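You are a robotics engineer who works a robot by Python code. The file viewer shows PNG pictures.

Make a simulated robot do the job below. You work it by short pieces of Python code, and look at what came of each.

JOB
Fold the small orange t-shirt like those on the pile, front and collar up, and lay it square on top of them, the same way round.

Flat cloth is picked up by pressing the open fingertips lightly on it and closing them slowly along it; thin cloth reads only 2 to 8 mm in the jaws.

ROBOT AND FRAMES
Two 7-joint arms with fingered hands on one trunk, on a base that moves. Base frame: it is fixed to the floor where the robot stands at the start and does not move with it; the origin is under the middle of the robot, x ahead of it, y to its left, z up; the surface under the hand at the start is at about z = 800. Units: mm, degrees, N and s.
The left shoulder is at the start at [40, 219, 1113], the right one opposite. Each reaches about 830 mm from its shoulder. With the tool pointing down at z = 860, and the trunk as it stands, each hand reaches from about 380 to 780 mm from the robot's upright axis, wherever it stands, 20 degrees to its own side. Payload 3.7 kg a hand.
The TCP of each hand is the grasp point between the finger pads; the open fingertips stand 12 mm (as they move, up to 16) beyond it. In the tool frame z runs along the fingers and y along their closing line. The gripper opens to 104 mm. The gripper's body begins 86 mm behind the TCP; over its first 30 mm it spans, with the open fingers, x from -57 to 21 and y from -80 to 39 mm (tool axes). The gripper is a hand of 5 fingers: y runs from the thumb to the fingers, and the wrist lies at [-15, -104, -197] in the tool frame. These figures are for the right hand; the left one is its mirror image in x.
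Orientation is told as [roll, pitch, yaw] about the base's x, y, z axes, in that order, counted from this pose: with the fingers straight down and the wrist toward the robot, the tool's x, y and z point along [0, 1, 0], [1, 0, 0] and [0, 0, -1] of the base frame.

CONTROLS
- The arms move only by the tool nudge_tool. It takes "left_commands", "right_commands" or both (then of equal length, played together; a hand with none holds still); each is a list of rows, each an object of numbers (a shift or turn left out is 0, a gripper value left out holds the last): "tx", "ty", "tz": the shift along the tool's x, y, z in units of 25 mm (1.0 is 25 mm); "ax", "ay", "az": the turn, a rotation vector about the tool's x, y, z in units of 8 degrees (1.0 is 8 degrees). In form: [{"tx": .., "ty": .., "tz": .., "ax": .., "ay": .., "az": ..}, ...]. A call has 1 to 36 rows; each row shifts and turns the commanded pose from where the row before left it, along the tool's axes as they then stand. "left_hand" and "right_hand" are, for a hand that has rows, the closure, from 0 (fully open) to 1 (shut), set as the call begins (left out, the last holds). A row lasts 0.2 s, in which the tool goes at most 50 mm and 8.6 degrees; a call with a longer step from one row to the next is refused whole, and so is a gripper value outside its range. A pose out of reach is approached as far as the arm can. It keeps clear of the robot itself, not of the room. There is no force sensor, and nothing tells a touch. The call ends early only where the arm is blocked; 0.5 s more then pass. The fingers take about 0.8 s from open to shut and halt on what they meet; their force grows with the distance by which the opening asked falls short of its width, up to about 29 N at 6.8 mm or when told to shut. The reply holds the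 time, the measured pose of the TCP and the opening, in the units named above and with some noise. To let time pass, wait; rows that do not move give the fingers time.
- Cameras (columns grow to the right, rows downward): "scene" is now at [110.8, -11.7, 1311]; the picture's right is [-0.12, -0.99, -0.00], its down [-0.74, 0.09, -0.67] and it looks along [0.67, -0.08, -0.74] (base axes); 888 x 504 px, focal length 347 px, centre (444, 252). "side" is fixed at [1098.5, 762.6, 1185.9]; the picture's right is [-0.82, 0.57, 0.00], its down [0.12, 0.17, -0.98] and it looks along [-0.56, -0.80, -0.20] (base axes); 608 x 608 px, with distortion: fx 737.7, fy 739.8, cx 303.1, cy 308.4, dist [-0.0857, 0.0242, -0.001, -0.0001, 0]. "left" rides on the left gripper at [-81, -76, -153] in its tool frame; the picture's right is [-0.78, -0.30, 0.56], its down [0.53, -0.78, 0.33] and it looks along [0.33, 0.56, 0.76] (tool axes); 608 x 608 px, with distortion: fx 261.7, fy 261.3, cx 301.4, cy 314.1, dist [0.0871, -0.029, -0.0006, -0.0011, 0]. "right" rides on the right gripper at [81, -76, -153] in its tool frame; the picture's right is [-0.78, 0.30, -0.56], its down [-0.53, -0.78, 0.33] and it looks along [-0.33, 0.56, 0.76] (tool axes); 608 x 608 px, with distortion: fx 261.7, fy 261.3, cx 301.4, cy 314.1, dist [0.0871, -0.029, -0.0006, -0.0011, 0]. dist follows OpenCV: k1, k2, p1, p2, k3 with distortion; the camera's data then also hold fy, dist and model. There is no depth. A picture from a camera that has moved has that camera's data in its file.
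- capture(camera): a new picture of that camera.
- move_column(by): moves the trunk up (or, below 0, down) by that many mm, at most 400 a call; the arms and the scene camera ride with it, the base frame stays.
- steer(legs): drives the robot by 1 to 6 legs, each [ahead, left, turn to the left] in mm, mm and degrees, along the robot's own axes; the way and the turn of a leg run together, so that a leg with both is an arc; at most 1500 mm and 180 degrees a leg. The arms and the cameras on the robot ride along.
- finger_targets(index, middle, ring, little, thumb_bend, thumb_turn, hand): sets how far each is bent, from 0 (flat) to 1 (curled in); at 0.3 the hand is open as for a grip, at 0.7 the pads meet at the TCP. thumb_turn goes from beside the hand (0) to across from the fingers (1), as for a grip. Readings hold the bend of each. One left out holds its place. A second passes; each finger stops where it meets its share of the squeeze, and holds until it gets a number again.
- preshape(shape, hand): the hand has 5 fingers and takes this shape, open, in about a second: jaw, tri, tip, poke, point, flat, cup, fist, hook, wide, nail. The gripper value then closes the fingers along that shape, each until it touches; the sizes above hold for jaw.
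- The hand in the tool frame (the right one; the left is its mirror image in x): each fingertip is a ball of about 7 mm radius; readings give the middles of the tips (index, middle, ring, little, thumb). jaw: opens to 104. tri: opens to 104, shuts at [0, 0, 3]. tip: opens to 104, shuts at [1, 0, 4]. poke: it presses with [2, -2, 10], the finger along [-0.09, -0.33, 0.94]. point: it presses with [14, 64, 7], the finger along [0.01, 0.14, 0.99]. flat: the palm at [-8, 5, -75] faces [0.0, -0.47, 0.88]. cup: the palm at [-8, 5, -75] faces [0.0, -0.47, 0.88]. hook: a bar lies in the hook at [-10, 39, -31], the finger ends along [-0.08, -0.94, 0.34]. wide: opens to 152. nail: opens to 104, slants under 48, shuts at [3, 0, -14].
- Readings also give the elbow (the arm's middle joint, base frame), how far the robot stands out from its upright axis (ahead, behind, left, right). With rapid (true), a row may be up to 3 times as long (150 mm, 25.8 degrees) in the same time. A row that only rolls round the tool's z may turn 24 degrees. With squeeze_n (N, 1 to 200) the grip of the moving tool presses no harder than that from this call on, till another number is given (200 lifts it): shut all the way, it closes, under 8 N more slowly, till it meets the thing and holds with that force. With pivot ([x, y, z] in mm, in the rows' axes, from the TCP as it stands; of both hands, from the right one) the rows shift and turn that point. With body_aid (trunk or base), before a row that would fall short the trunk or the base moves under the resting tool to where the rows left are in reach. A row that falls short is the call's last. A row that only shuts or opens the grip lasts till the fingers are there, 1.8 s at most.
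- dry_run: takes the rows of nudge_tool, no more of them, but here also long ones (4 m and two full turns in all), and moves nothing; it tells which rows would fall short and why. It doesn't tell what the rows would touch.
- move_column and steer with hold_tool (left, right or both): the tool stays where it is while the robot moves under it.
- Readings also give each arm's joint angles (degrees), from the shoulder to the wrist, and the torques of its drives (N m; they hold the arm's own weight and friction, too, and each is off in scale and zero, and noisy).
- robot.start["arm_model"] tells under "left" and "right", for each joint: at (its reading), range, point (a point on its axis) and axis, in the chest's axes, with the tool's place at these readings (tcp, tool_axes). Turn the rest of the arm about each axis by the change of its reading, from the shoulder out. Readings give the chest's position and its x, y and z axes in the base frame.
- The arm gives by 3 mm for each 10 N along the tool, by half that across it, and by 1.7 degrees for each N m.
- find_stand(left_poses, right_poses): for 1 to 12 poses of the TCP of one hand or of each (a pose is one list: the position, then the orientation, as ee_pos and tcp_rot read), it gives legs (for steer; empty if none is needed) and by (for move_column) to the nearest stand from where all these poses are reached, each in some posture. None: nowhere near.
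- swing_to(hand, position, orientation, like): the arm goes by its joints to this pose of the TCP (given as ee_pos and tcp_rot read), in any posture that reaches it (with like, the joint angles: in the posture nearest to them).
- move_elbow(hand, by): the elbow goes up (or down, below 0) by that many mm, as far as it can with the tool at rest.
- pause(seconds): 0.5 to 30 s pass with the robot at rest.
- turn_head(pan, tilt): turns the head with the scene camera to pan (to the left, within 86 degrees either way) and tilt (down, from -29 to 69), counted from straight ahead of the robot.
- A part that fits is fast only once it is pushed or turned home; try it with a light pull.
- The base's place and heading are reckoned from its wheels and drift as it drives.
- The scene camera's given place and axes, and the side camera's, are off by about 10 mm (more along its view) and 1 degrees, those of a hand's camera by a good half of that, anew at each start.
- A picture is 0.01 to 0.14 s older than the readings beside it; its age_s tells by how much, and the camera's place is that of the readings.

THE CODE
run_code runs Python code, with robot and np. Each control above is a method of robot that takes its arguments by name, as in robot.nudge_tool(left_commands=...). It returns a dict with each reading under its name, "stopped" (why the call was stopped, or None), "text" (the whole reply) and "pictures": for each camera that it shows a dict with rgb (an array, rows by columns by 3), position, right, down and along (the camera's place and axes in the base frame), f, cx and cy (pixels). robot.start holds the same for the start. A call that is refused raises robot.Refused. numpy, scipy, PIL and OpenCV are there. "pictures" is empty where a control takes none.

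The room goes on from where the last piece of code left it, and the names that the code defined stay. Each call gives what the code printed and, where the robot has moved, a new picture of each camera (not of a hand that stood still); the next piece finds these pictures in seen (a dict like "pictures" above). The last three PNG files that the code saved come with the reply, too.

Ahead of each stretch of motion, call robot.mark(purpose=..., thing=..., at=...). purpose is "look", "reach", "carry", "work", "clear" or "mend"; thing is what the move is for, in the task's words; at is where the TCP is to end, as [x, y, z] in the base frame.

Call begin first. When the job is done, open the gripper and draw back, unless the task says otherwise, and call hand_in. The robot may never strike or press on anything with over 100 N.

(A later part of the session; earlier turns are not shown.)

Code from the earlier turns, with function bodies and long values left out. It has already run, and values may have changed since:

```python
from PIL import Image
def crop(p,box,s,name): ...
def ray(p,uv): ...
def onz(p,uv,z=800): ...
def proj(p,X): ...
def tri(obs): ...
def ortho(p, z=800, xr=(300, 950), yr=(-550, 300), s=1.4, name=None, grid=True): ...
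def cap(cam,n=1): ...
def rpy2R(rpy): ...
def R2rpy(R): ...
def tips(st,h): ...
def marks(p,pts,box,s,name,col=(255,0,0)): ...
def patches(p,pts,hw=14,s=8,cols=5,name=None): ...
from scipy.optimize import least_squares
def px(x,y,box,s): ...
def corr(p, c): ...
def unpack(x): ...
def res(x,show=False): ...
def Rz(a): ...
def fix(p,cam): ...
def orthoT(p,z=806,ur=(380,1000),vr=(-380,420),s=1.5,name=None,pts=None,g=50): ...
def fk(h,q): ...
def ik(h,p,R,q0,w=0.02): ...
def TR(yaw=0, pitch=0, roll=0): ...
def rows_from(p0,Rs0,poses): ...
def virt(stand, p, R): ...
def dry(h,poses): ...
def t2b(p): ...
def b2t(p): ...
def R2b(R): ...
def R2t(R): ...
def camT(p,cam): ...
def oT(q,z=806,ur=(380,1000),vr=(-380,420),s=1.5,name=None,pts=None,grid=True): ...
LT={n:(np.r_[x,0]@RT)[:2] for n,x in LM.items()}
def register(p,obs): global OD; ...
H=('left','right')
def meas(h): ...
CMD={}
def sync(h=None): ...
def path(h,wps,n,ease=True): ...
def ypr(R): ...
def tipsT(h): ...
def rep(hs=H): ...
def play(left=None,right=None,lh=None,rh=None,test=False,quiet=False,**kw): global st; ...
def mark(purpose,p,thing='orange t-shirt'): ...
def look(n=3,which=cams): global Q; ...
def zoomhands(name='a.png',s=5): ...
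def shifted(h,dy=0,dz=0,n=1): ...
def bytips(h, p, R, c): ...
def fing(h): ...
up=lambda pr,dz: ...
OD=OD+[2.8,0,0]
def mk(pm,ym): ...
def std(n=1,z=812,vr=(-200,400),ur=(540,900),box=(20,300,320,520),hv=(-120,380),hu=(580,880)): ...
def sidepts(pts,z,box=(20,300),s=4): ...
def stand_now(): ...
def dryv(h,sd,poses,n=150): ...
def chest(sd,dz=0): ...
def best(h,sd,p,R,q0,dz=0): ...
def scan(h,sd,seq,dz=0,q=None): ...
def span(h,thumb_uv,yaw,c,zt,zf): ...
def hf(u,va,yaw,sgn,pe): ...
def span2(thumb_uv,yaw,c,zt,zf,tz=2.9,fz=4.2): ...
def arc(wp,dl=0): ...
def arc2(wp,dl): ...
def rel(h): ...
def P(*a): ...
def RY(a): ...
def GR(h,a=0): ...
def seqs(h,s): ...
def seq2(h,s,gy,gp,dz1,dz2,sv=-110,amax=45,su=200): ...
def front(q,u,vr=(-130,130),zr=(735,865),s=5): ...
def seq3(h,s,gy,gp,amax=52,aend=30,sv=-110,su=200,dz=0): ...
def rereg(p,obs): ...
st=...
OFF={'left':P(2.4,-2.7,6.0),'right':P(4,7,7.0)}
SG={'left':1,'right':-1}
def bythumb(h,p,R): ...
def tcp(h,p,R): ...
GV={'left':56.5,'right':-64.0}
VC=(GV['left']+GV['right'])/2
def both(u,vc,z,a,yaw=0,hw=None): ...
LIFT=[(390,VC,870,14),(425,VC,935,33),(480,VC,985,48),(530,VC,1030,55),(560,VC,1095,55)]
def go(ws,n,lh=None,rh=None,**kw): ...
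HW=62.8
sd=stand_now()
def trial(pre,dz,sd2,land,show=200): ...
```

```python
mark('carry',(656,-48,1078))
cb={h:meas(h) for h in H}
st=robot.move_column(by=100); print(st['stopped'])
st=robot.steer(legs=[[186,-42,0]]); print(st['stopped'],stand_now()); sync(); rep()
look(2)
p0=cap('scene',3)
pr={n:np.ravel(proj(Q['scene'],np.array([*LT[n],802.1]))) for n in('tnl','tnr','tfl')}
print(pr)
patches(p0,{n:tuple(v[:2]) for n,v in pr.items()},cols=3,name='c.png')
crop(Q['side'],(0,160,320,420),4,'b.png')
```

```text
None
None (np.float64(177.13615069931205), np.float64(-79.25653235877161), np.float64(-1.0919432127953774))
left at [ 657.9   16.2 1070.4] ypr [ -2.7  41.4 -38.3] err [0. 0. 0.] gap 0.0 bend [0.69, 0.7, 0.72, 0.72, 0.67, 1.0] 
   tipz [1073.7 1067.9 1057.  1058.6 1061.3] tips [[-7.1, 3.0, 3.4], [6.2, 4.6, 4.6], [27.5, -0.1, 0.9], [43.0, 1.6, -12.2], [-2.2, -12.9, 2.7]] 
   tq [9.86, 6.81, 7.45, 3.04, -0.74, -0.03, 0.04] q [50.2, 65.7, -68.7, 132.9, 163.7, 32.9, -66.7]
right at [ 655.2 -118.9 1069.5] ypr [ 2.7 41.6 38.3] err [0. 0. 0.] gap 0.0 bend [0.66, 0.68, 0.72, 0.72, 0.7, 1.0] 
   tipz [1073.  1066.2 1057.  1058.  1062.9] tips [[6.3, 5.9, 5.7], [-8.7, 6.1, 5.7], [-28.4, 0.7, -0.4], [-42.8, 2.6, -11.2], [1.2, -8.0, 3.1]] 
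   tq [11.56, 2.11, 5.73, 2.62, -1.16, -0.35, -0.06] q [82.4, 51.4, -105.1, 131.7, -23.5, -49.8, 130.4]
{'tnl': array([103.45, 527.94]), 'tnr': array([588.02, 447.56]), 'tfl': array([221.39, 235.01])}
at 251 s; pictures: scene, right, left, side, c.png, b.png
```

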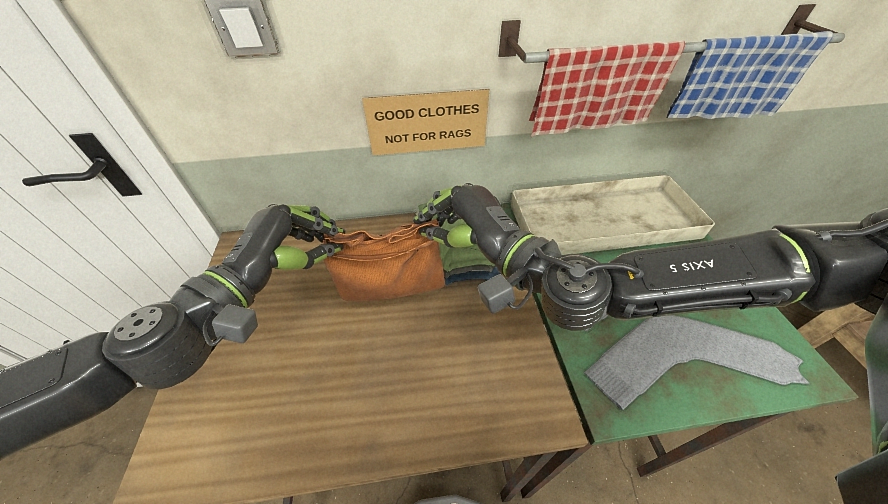

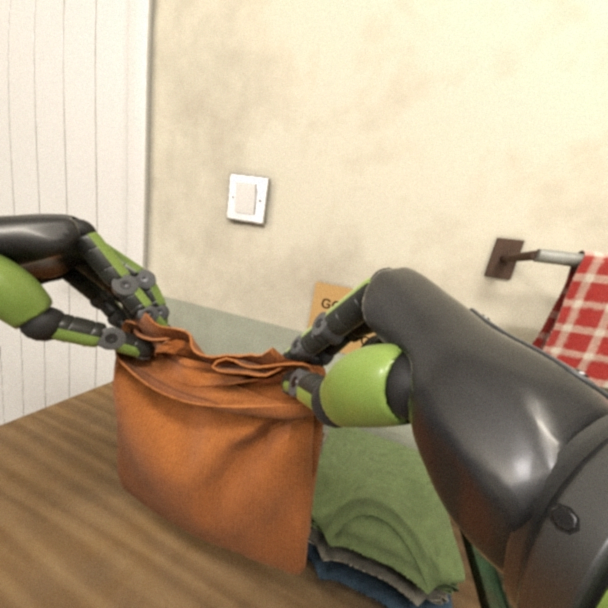

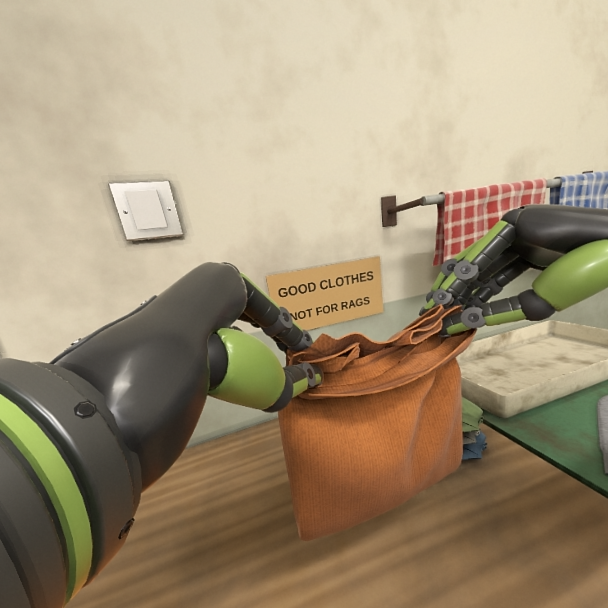

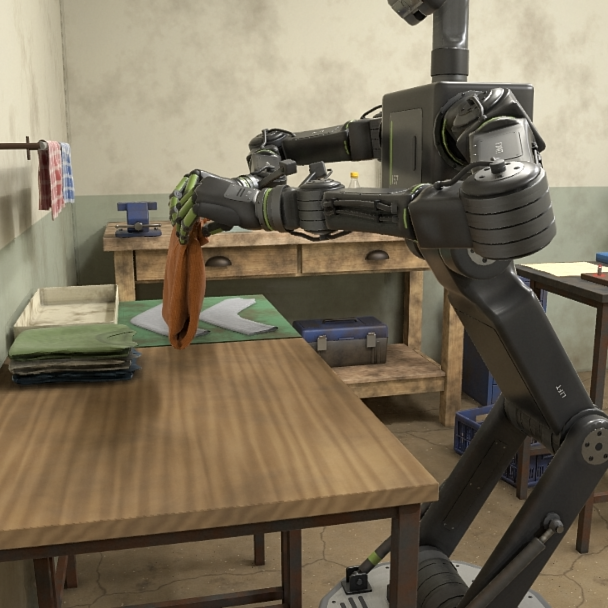

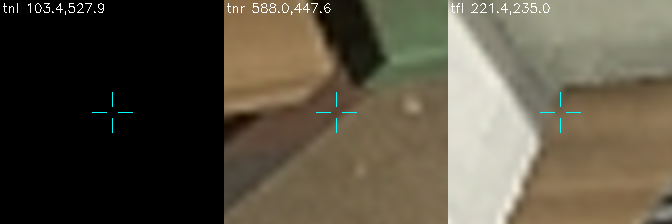

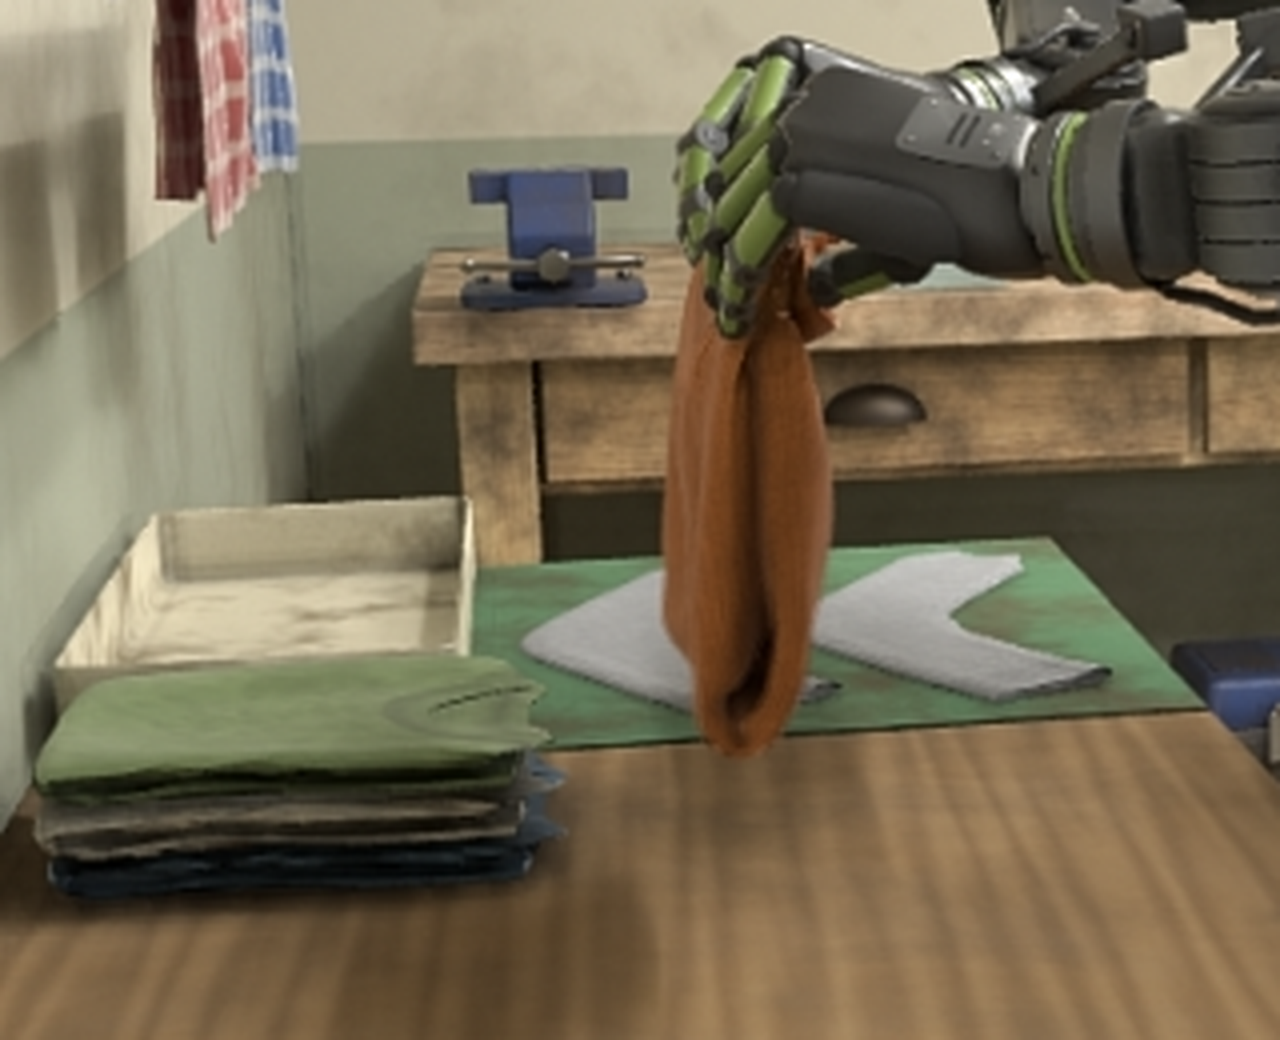

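```python
p0=cap('scene',5); ps=cap('side',5)
a=patches(p0,{'tnr':(587.9,442.0),'tfl':(221.5,232.0),'e1':(300,488.5),'e2':(220,501.5),'l':(135,448),'tw':(533,135),'tb':(528.5,113),'pl':(343,302),'pr':(443,288),'rail':(521,55)},cols=5,name='a.png')
b=patches(ps,{'tw':(53,220),'tb':(39,210),'pl':(184,349)},cols=3,name='b.png')
```

```text
at 251 s; pictures: a.png, b.png
```

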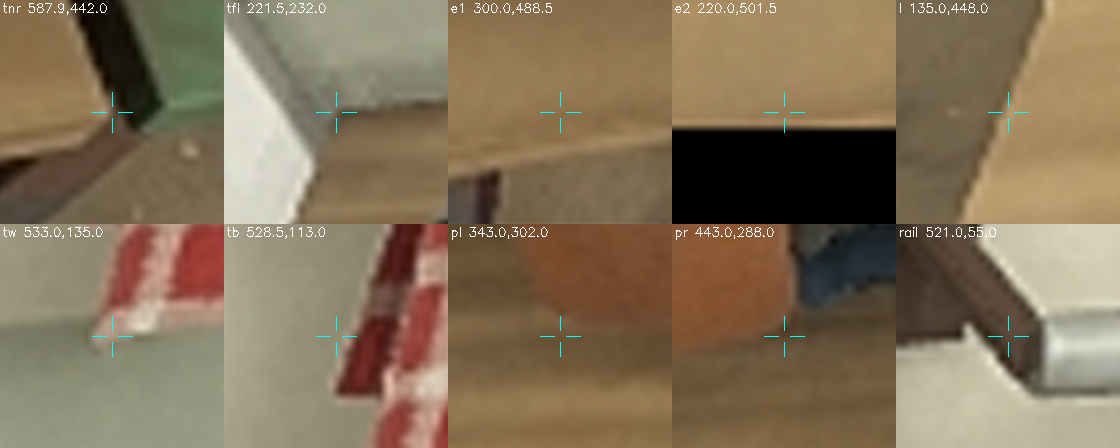

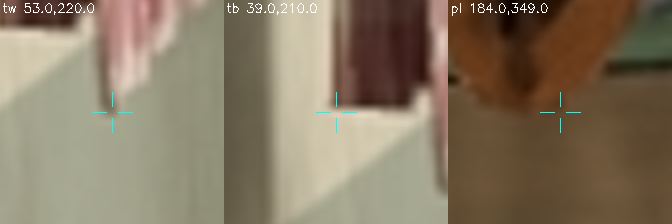

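```python
def rereg2(p,pts,eu,ev):
    global OD
    cb={h:(t2b(CMD[h][0]),R2b(CMD[h][1])) for h in H}
    OD=np.zeros(3); q=camT(p,'scene')
    B=lambda uv:onz(q,uv,802.1)[:2]
    def f(x):
        T=lambda b:(b-x[:2])@Rz(x[2])[:2,:2]
        return np.r_[np.concatenate([w*(T(B(uv))-LT[n]) for n,(uv,w) in pts.items()]),[T(B(uv))[0]-400 for uv in eu],[T(B(uv))[1]-377.5 for uv in ev]]
    s=least_squares(f,np.zeros(3)); OD=s.x; print('OD',OD,s.fun.round(1))
    for h in H: CMD[h]=(b2t(cb[h][0]),R2t(cb[h][1]))
rereg2(p0,{'tnr':((587.7,442.0),1),'tfl':((221.5,232.0),0.4)},[(300,492.0),(220,504.0)],[(134.0,448)])
qs,qd=camT(p0,'scene'),camT(ps,'side')
print('towel front',tri([(qs,(530.6,135.5)),(qd,(53,220.3))]))
print('towel back',tri([(qs,(528.3,120.3)),(qd,(38.7,209.3))]))
print('packet left bottom',tri([(qs,(343,300)),(qd,(179.5,348))]))
print(stand_now()); rep()
look(3)
print('pile',tri([(Q['right'],(461,594)),(qd,(136,331.5))]))
oT(Q['right'],z=862,ur=(680,1000),vr=(-340,-60),s=3.5,name='a.png')
Image.fromarray(np.hstack([front(Q['left'],665,vr=(-180,80),zr=(860,1110),s=3),front(Q['right'],665,vr=(-180,80),zr=(860,1110),s=3)])).save('b.png')
marks(Q['side'],np.vstack([tipsT('left'),tipsT('right')]),(130,160,260,270),8,'c.png')
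```

```text
OD [ 8.26 -7.13  1.02] [ 0.1 -2.5  2.6  0.3 -1.5  0.4  2.4]
towel front (array([ 877.52, -343.04, 1057.12]), [np.float64(2.2), np.float64(2.2)])
towel back (array([ 901.34, -342.37, 1077.52]), [np.float64(0.9), np.float64(0.9)])
packet left bottom (array([668.6 ,  42.  , 893.27]), [np.float64(3.0), np.float64(3.0)])
(np.float64(170.7467588463191), np.float64(-78.25284316116799), np.float64(-1.3213542575541224))
left at [ 651.8   15.3 1070.4] ypr [ -2.9  41.4 -38.3] err [0. 0. 0.] gap 0.0 bend [0.69, 0.7, 0.72, 0.72, 0.67, 1.0] 
   tipz [1073.7 1067.9 1057.  1058.6 1061.3] tips [[-7.1, 3.0, 3.4], [6.2, 4.6, 4.6], [27.5, -0.1, 0.9], [43.0, 1.6, -12.2], [-2.2, -12.9, 2.7]] 
   tq [9.86, 6.81, 7.45, 3.04, -0.74, -0.03, 0.04] q [50.2, 65.7, -68.7, 132.9, 163.7, 32.9, -66.7]
right at [ 648.6 -119.8 1069.5] ypr [ 2.5 41.6 38.3] err [0. 0. 0.] gap 0.0 bend [0.66, 0.68, 0.72, 0.72, 0.7, 1.0] 
   tipz [1073.  1066.2 1057.  1058.  1062.9] tips [[6.3, 5.9, 5.7], [-8.7, 6.1, 5.7], [-28.4, 0.7, -0.4], [-42.8, 2.6, -11.2], [1.2, -8.0, 3.1]] 
   tq [11.56, 2.11, 5.73, 2.62, -1.16, -0.35, -0.06] q [82.4, 51.4, -105.1, 131.7, -23.5, -49.8, 130.4]
pile (array([ 738.91, -293.51,  848.19]), [np.float64(7.8), np.float64(7.8)])
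at 251 s; pictures: a.png, b.png, c.png
```

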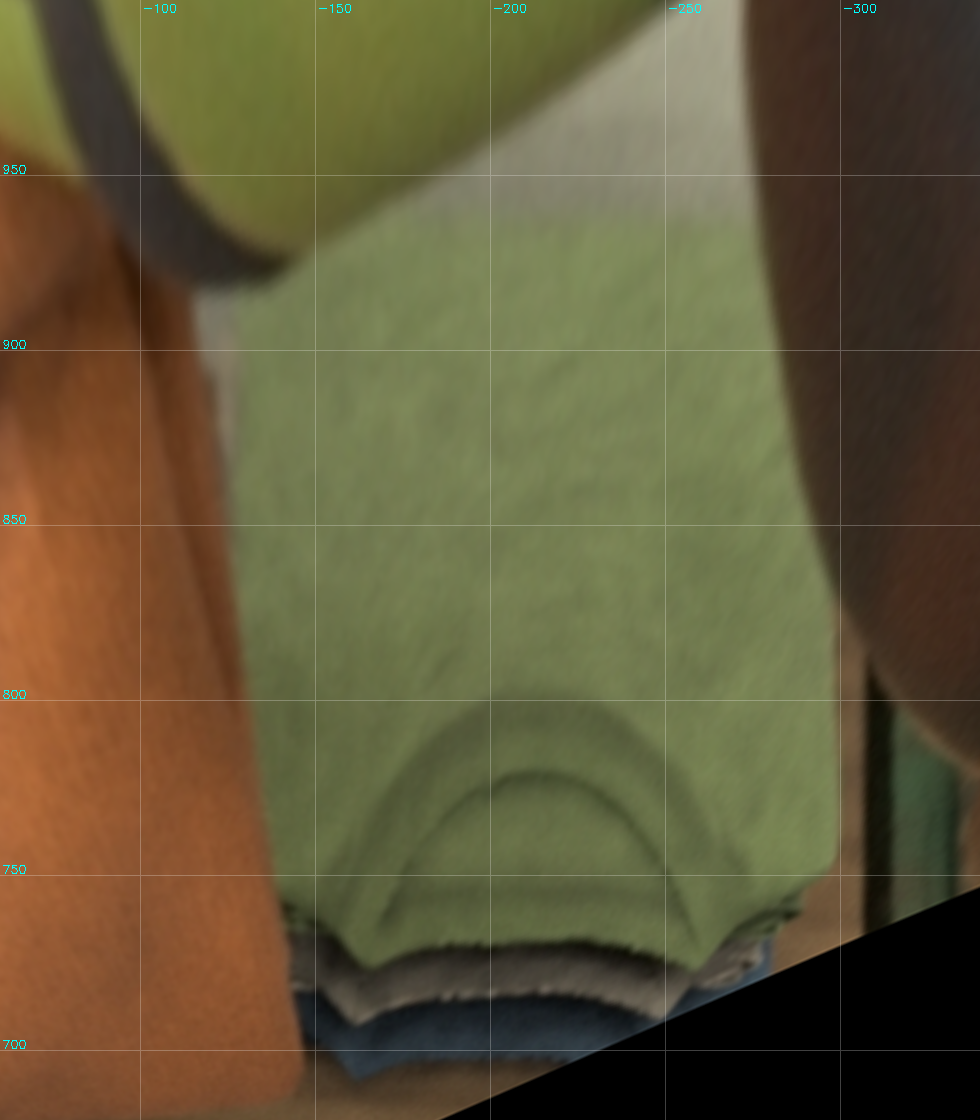

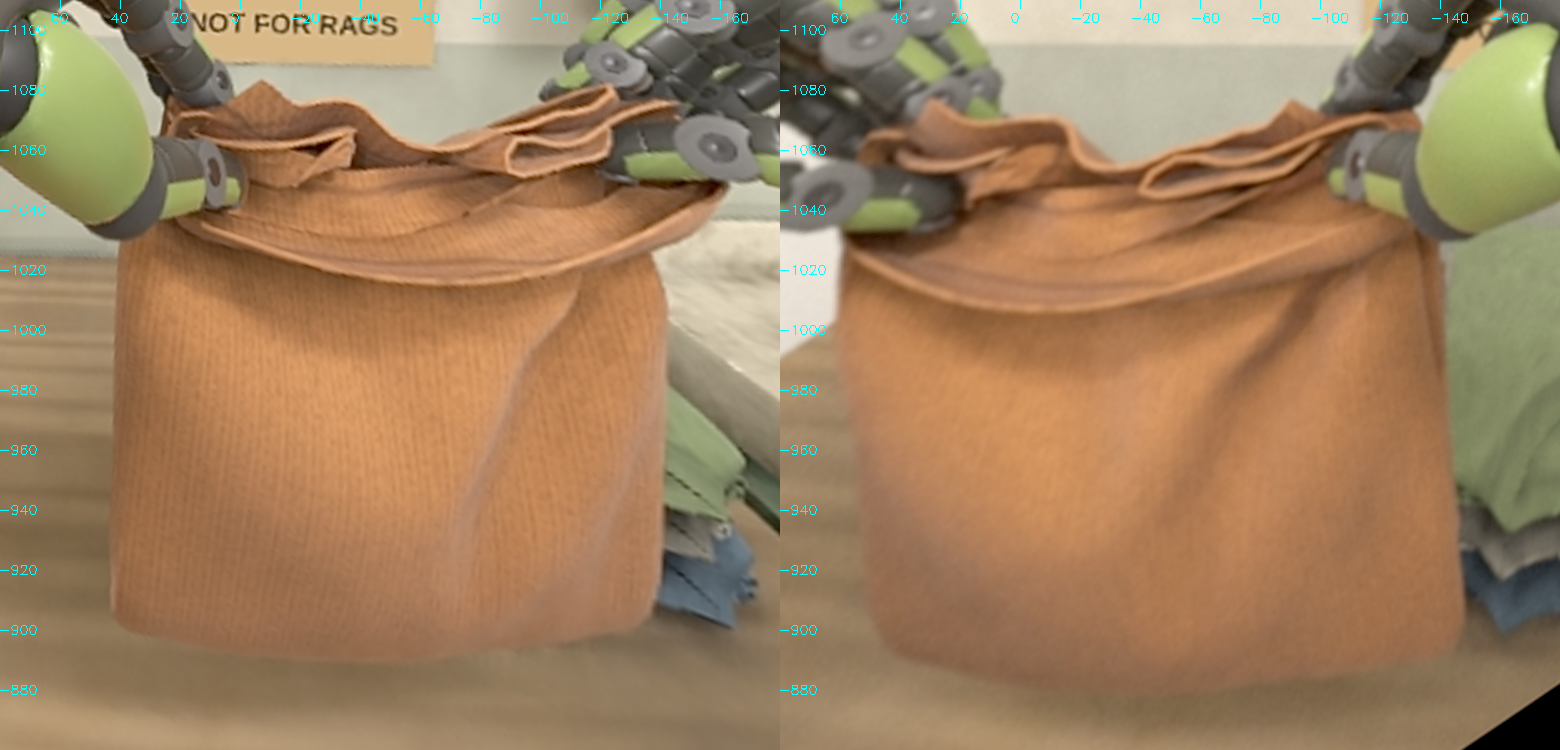

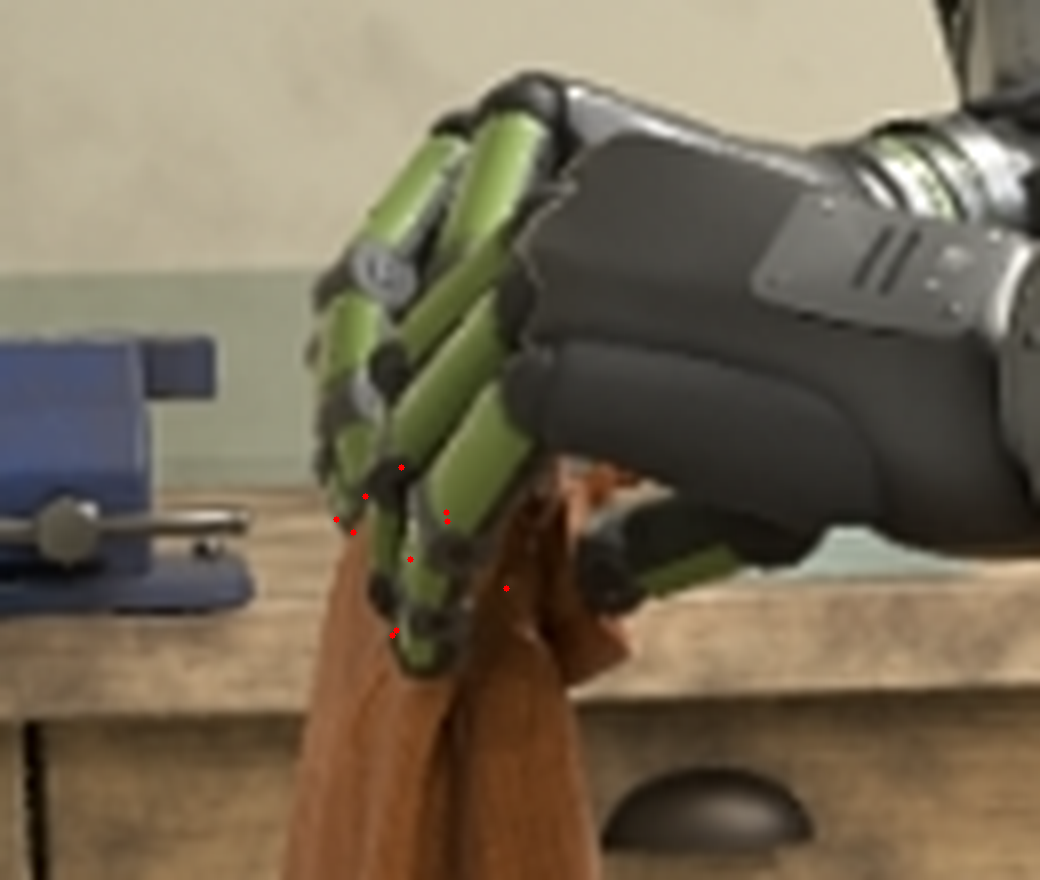

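```python
print('rail',tri([(qs,(526,56)),(qd,(44,145))]))
def both(u,vc,z,a,yaw=0,hw=None,psi=0):
    hw=HW if hw is None else hw
    ps_={'left':-psi/3,'right':-psi}
    return {h:tcp(h,P(u,vc,z)+Rz(yaw)@P(0,SG[h]*hw,0),Rz(yaw+ps_[h])@GR(h,a)) for h in H}
HP=[((-43,3,-11),8),((-47,38,-40),9),((-50,22,-72),10),((-30,30,-80),11),((-10,35,-85),11),((-48,0,-100),10),((-42,-35,-130),12),((-15,-70,-150),40),((-15,-104,-197),45),((-28,42,-35),9),((-11,45,-35),9),((6,42,-33),9)]
def clear(w):
    p,R=w['right']; X=np.array([p+OFF['right']+R@P(*a) for a,_ in HP]); r=np.array([b for _,b in HP])
    d=np.linalg.norm(np.stack([np.maximum(0,877-X[:,0]),np.maximum(0,X[:,1]+343),np.maximum(0,1057-X[:,2])],1),axis=1)-r
    cl=w['left'][0]+w['left'][1]@P(-81,-76,-153); cr=p+R@P(81,-76,-153)
    return round(d.min()),'top',round((X[:,2]+r).max()),'cams',round(np.linalg.norm(cl-cr))
APP=[(750,-130,1075,44,0,61.5,25),(860,-196,1072,42,0,60,45)]
LAY=[(915,-197,1068,42,0,60,45),(919,-197,1046,42,0,60,45),(862,-199,1022,42,0,60,42),(815,-200,988,38,0,61,20),(781,-201,943,33,0,62.5,4),(763,-201,897,30,0,63,0)]
for w in APP+LAY: print(w,clear(both(*w)))
rows={h+'_commands':rows_from(*CMD[h],[both(*w)[h] for w in APP+LAY]) for h in H}
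print(robot.dry_run(**rows)['text'][:400])
```

```text
rail (array([ 881.14, -311.2 , 1197.94]), [np.float64(3.7), np.float64(3.7)])
(750, -130, 1075, 44, 0, 61.5, 25) (143, 'top', 1154, 'cams', 159)
(860, -196, 1072, 42, 0, 60, 45) (38, 'top', 1151, 'cams', 117)
(915, -197, 1068, 42, 0, 60, 45) (15, 'top', 1147, 'cams', 117)
(919, -197, 1046, 42, 0, 60, 45) (15, 'top', 1125, 'cams', 117)
(862, -199, 1022, 42, 0, 60, 42) (32, 'top', 1101, 'cams', 122)
(815, -200, 988, 38, 0, 61, 20) (63, 'top', 1065, 'cams', 167)
(781, -201, 943, 33, 0, 62.5, 4) (105, 'top', 1018, 'cams', 204)
(763, -201, 897, 30, 0, 63, 0) (149, 'top', 971, 'cams', 213)
every row is in reach
left fingertips at the last pose, as now bent (base frame): [[661.0, -415.0, 896.0], [673.0, -409.0, 893.0], [687.0, -394.0, 884.0], [695.0, -376.0, 886.0], [658.0, -407.0, 881.0]]
right fingertips at the last pose, as now bent (base frame): [[620.0, -525.0, 897.0], [625.0, -540.0, 892.0], [621.0, -558.0, 883.0], [616.0, -577.0, 885.0], [613.0, -529.0, 884.0]]
at 251 s; pictures: scene, side
```

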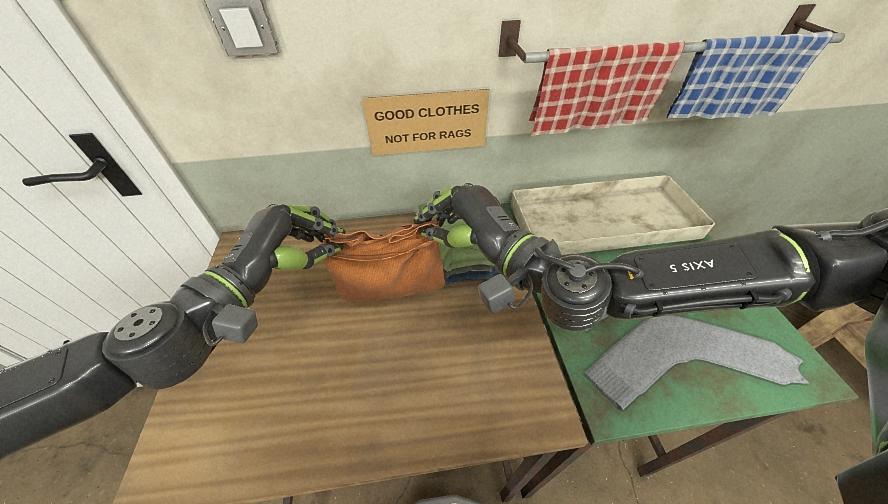

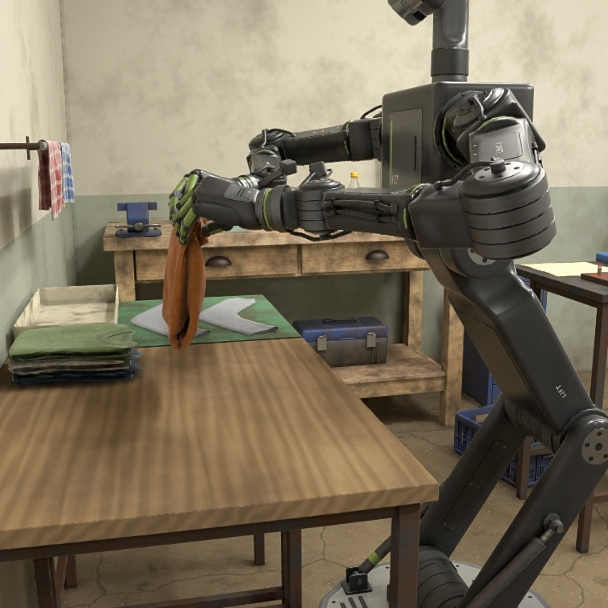

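```python
mark('carry',(860,-196,1072))
go(APP,13)
look(3)
crop(Q['side'],(0,130,260,400),4.5,'b.png')
crop(Q['scene'],(360,100,600,320),5,'a.png')
Image.fromarray(np.hstack([front(Q['left'],872,vr=(-330,-70),zr=(820,1110),s=3),front(Q['right'],872,vr=(-330,-70),zr=(820,1110),s=3)])).save('c.png')
print(b2t(st['left_elbow']),b2t(st['right_elbow']))
```

```text
every row is in reach
left at [ 854.6 -132.7 1068.7] ypr [-17.8  46.  -37.9] err [-3.   0.6  2.7] gap 0.0 bend [0.69, 0.7, 0.72, 0.72, 0.67, 1.0] 
   tipz [1072.  1065.3 1056.4 1058.2 1058.9] tips [[-7.1, 3.0, 3.4], [6.6, 3.2, 5.2], [27.5, -0.1, 0.9], [43.0, 1.6, -12.2], [-2.2, -12.9, 2.7]] 
   tq [20.18, 1.87, 7.4, 3.16, 0.18, 0.49, 0.03] q [65.8, 21.9, -68.7, 68.1, 131.2, -4.9, -41.2]
right at [ 853.6 -262.2 1067. ] ypr [-42.4  45.7  38.3] err [-2.4  0.8  2. ] gap 0.0 bend [0.66, 0.67, 0.72, 0.72, 0.7, 1.0] 
   tipz [1070.8 1064.8 1055.4 1056.5 1060.5] tips [[6.3, 5.9, 5.7], [-9.0, 8.1, 7.4], [-28.4, 0.7, -0.4], [-42.8, 2.6, -11.2], [0.3, -7.4, 2.4]] 
   tq [15.29, 1.73, 6.88, 0.25, -1.3, -0.44, -0.06] q [80.3, 36.0, -98.1, 94.9, -13.2, -72.6, 129.3]
[ 493.96  234.06 1097.  ] [ 466.34 -475.99 1165.9 ]
at 256 s; pictures: scene, right, left, side, b.png, a.png, c.png
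```

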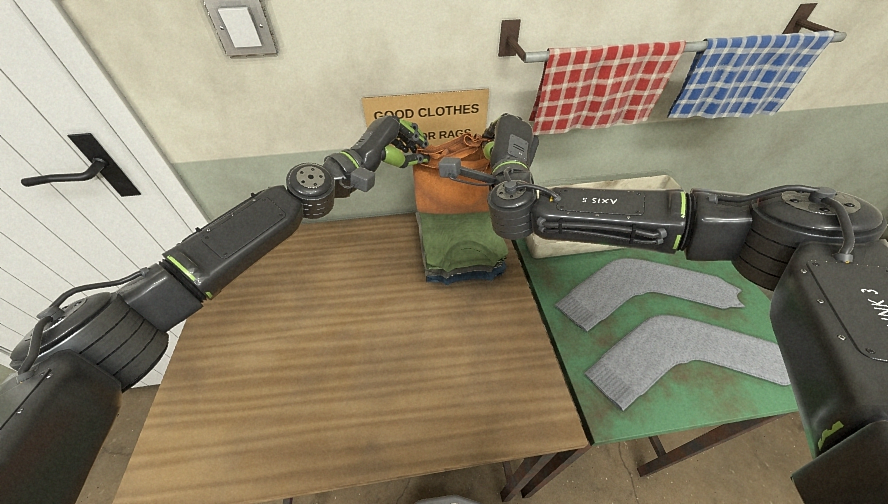

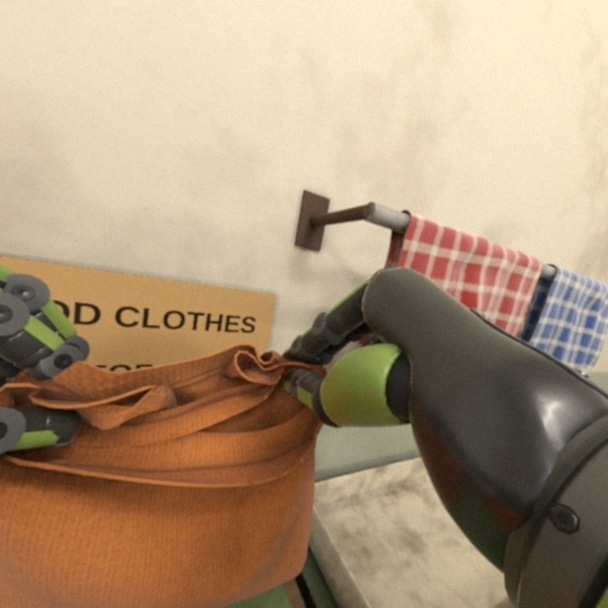

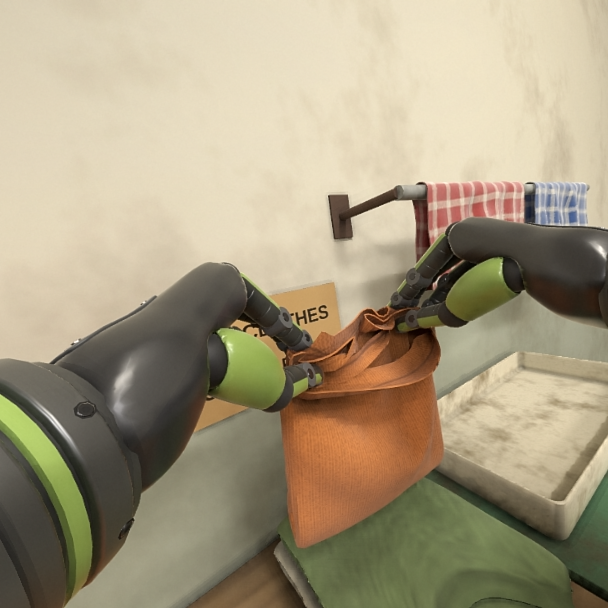

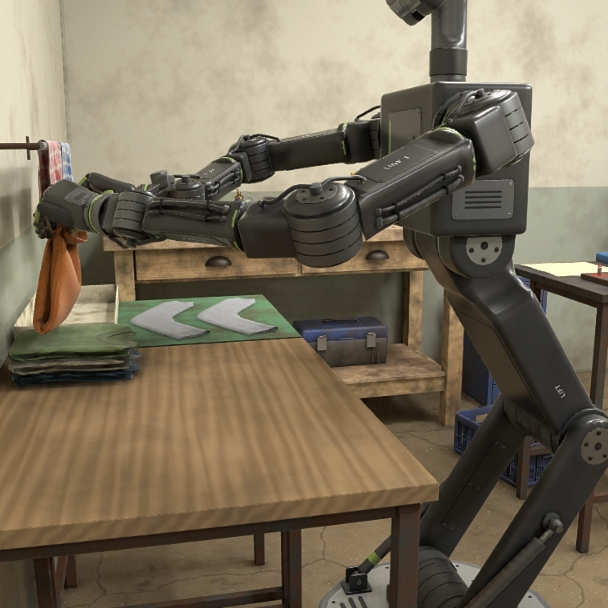

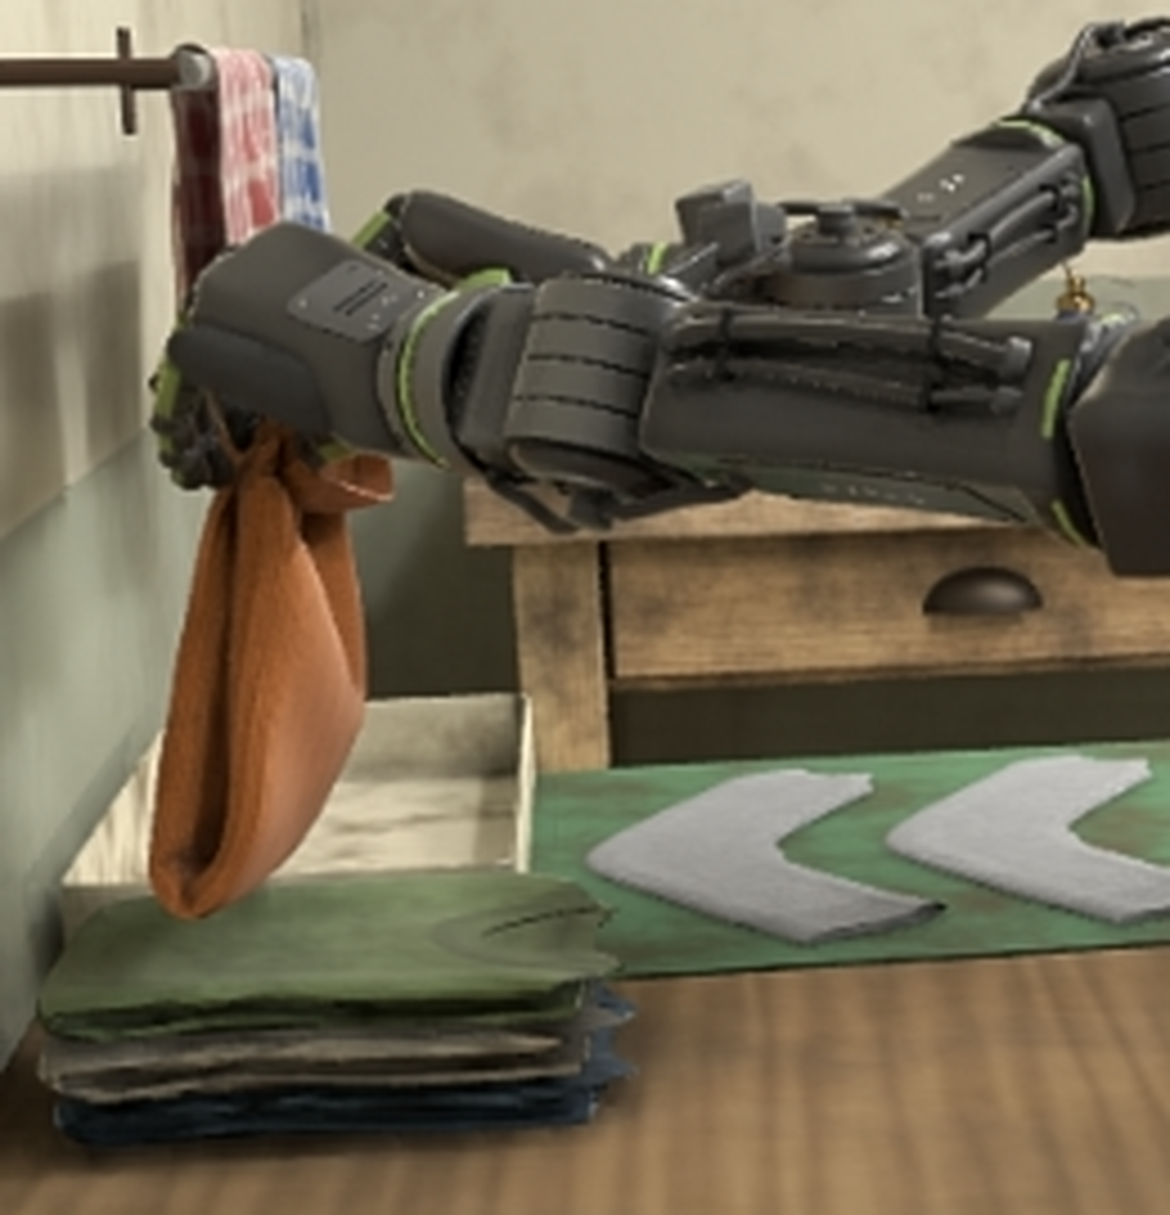

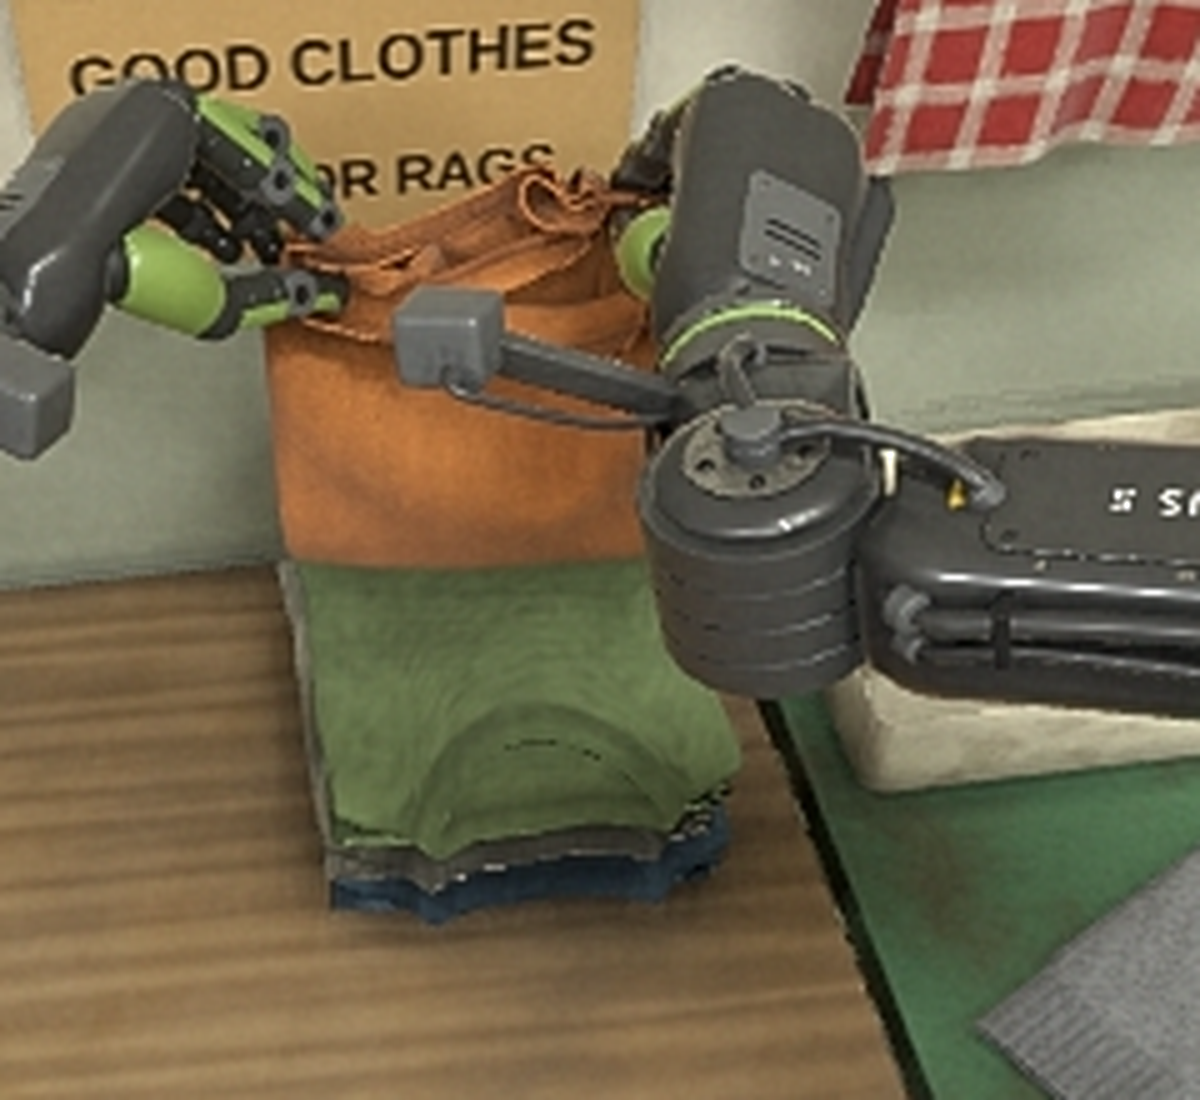

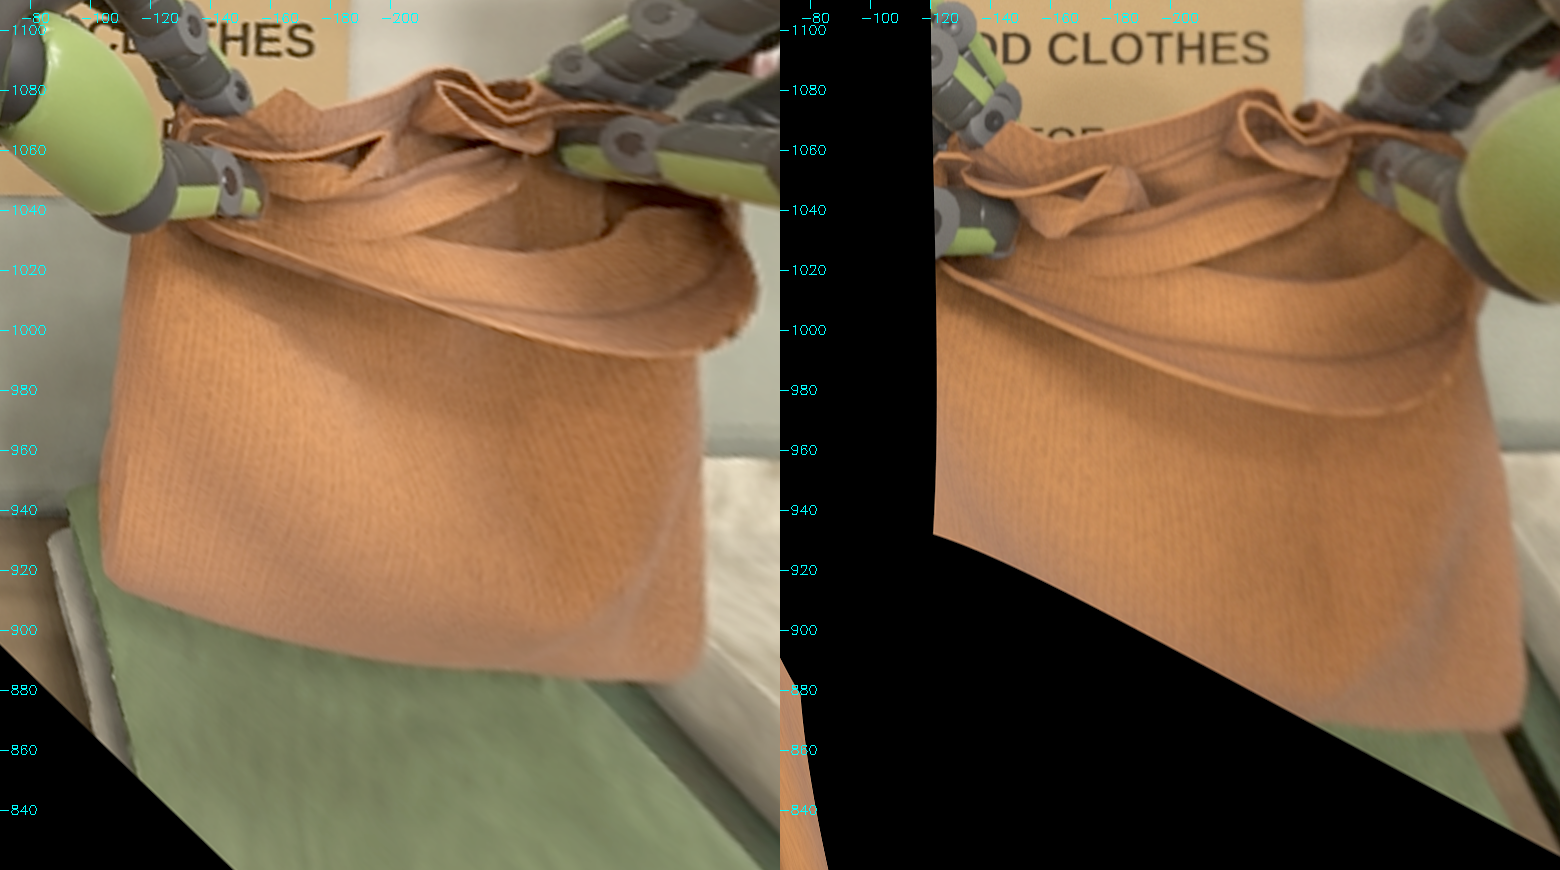

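```python
look(4)
print('L corner',tri([(Q['side'],(41,331)),(Q['scene'],(418,211))]),tri([(Q['side'],(41,331)),(Q['left'],(297,545))]))
print('R corner',tri([(Q['left'],(442,465)),(Q['right'],(301,573))]))
for c in([860,-290,895],[840,-290,895],[900,-110,895],[940,-112,860],[940,-280,860]): print(c,[np.ravel(proj(Q[k],P(*c))).round(1) for k in('side','scene','left','right')])
crop(Q['side'],(0,220,160,400),7,'b.png')
crop(Q['left'],(240,400,520,608),4.5,'a.png')
```

```text
L corner (array([ 884.64, -113.96,  894.82]), [np.float64(2.2), np.float64(2.2)]) (array([ 887.23, -110.45,  898.77]), [np.float64(2.2), np.float64(2.2)])
R corner (array([ 889.95, -329.01,  845.84]), [np.float64(3.9), np.float64(3.9)])
[860, -290, 895] [array([ 65.8, 308.7]), array([497.4, 209. ]), array([446.4, 461. ]), array([285. , 572.8])]
[840, -290, 895] [array([ 76.8, 308.1]), array([499.7, 214.9]), array([465.7, 471.5]), array([296., 602.])]
[900, -110, 895] [array([ 32., 333.]), array([415.6, 205.7]), array([291.4, 540.5]), array([ -3.5, 610.7])]
[940, -112, 860] [array([  8.7, 355. ]), array([416., 206.]), array([281. , 538.3]), array([ 20.9, 590.5])]
[940, -280, 860] [array([ 22.4, 330.7]), array([484.1, 198.9]), array([387.1, 456.1]), array([240.2, 523.9])]
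at 256 s; pictures: b.png, a.png
```

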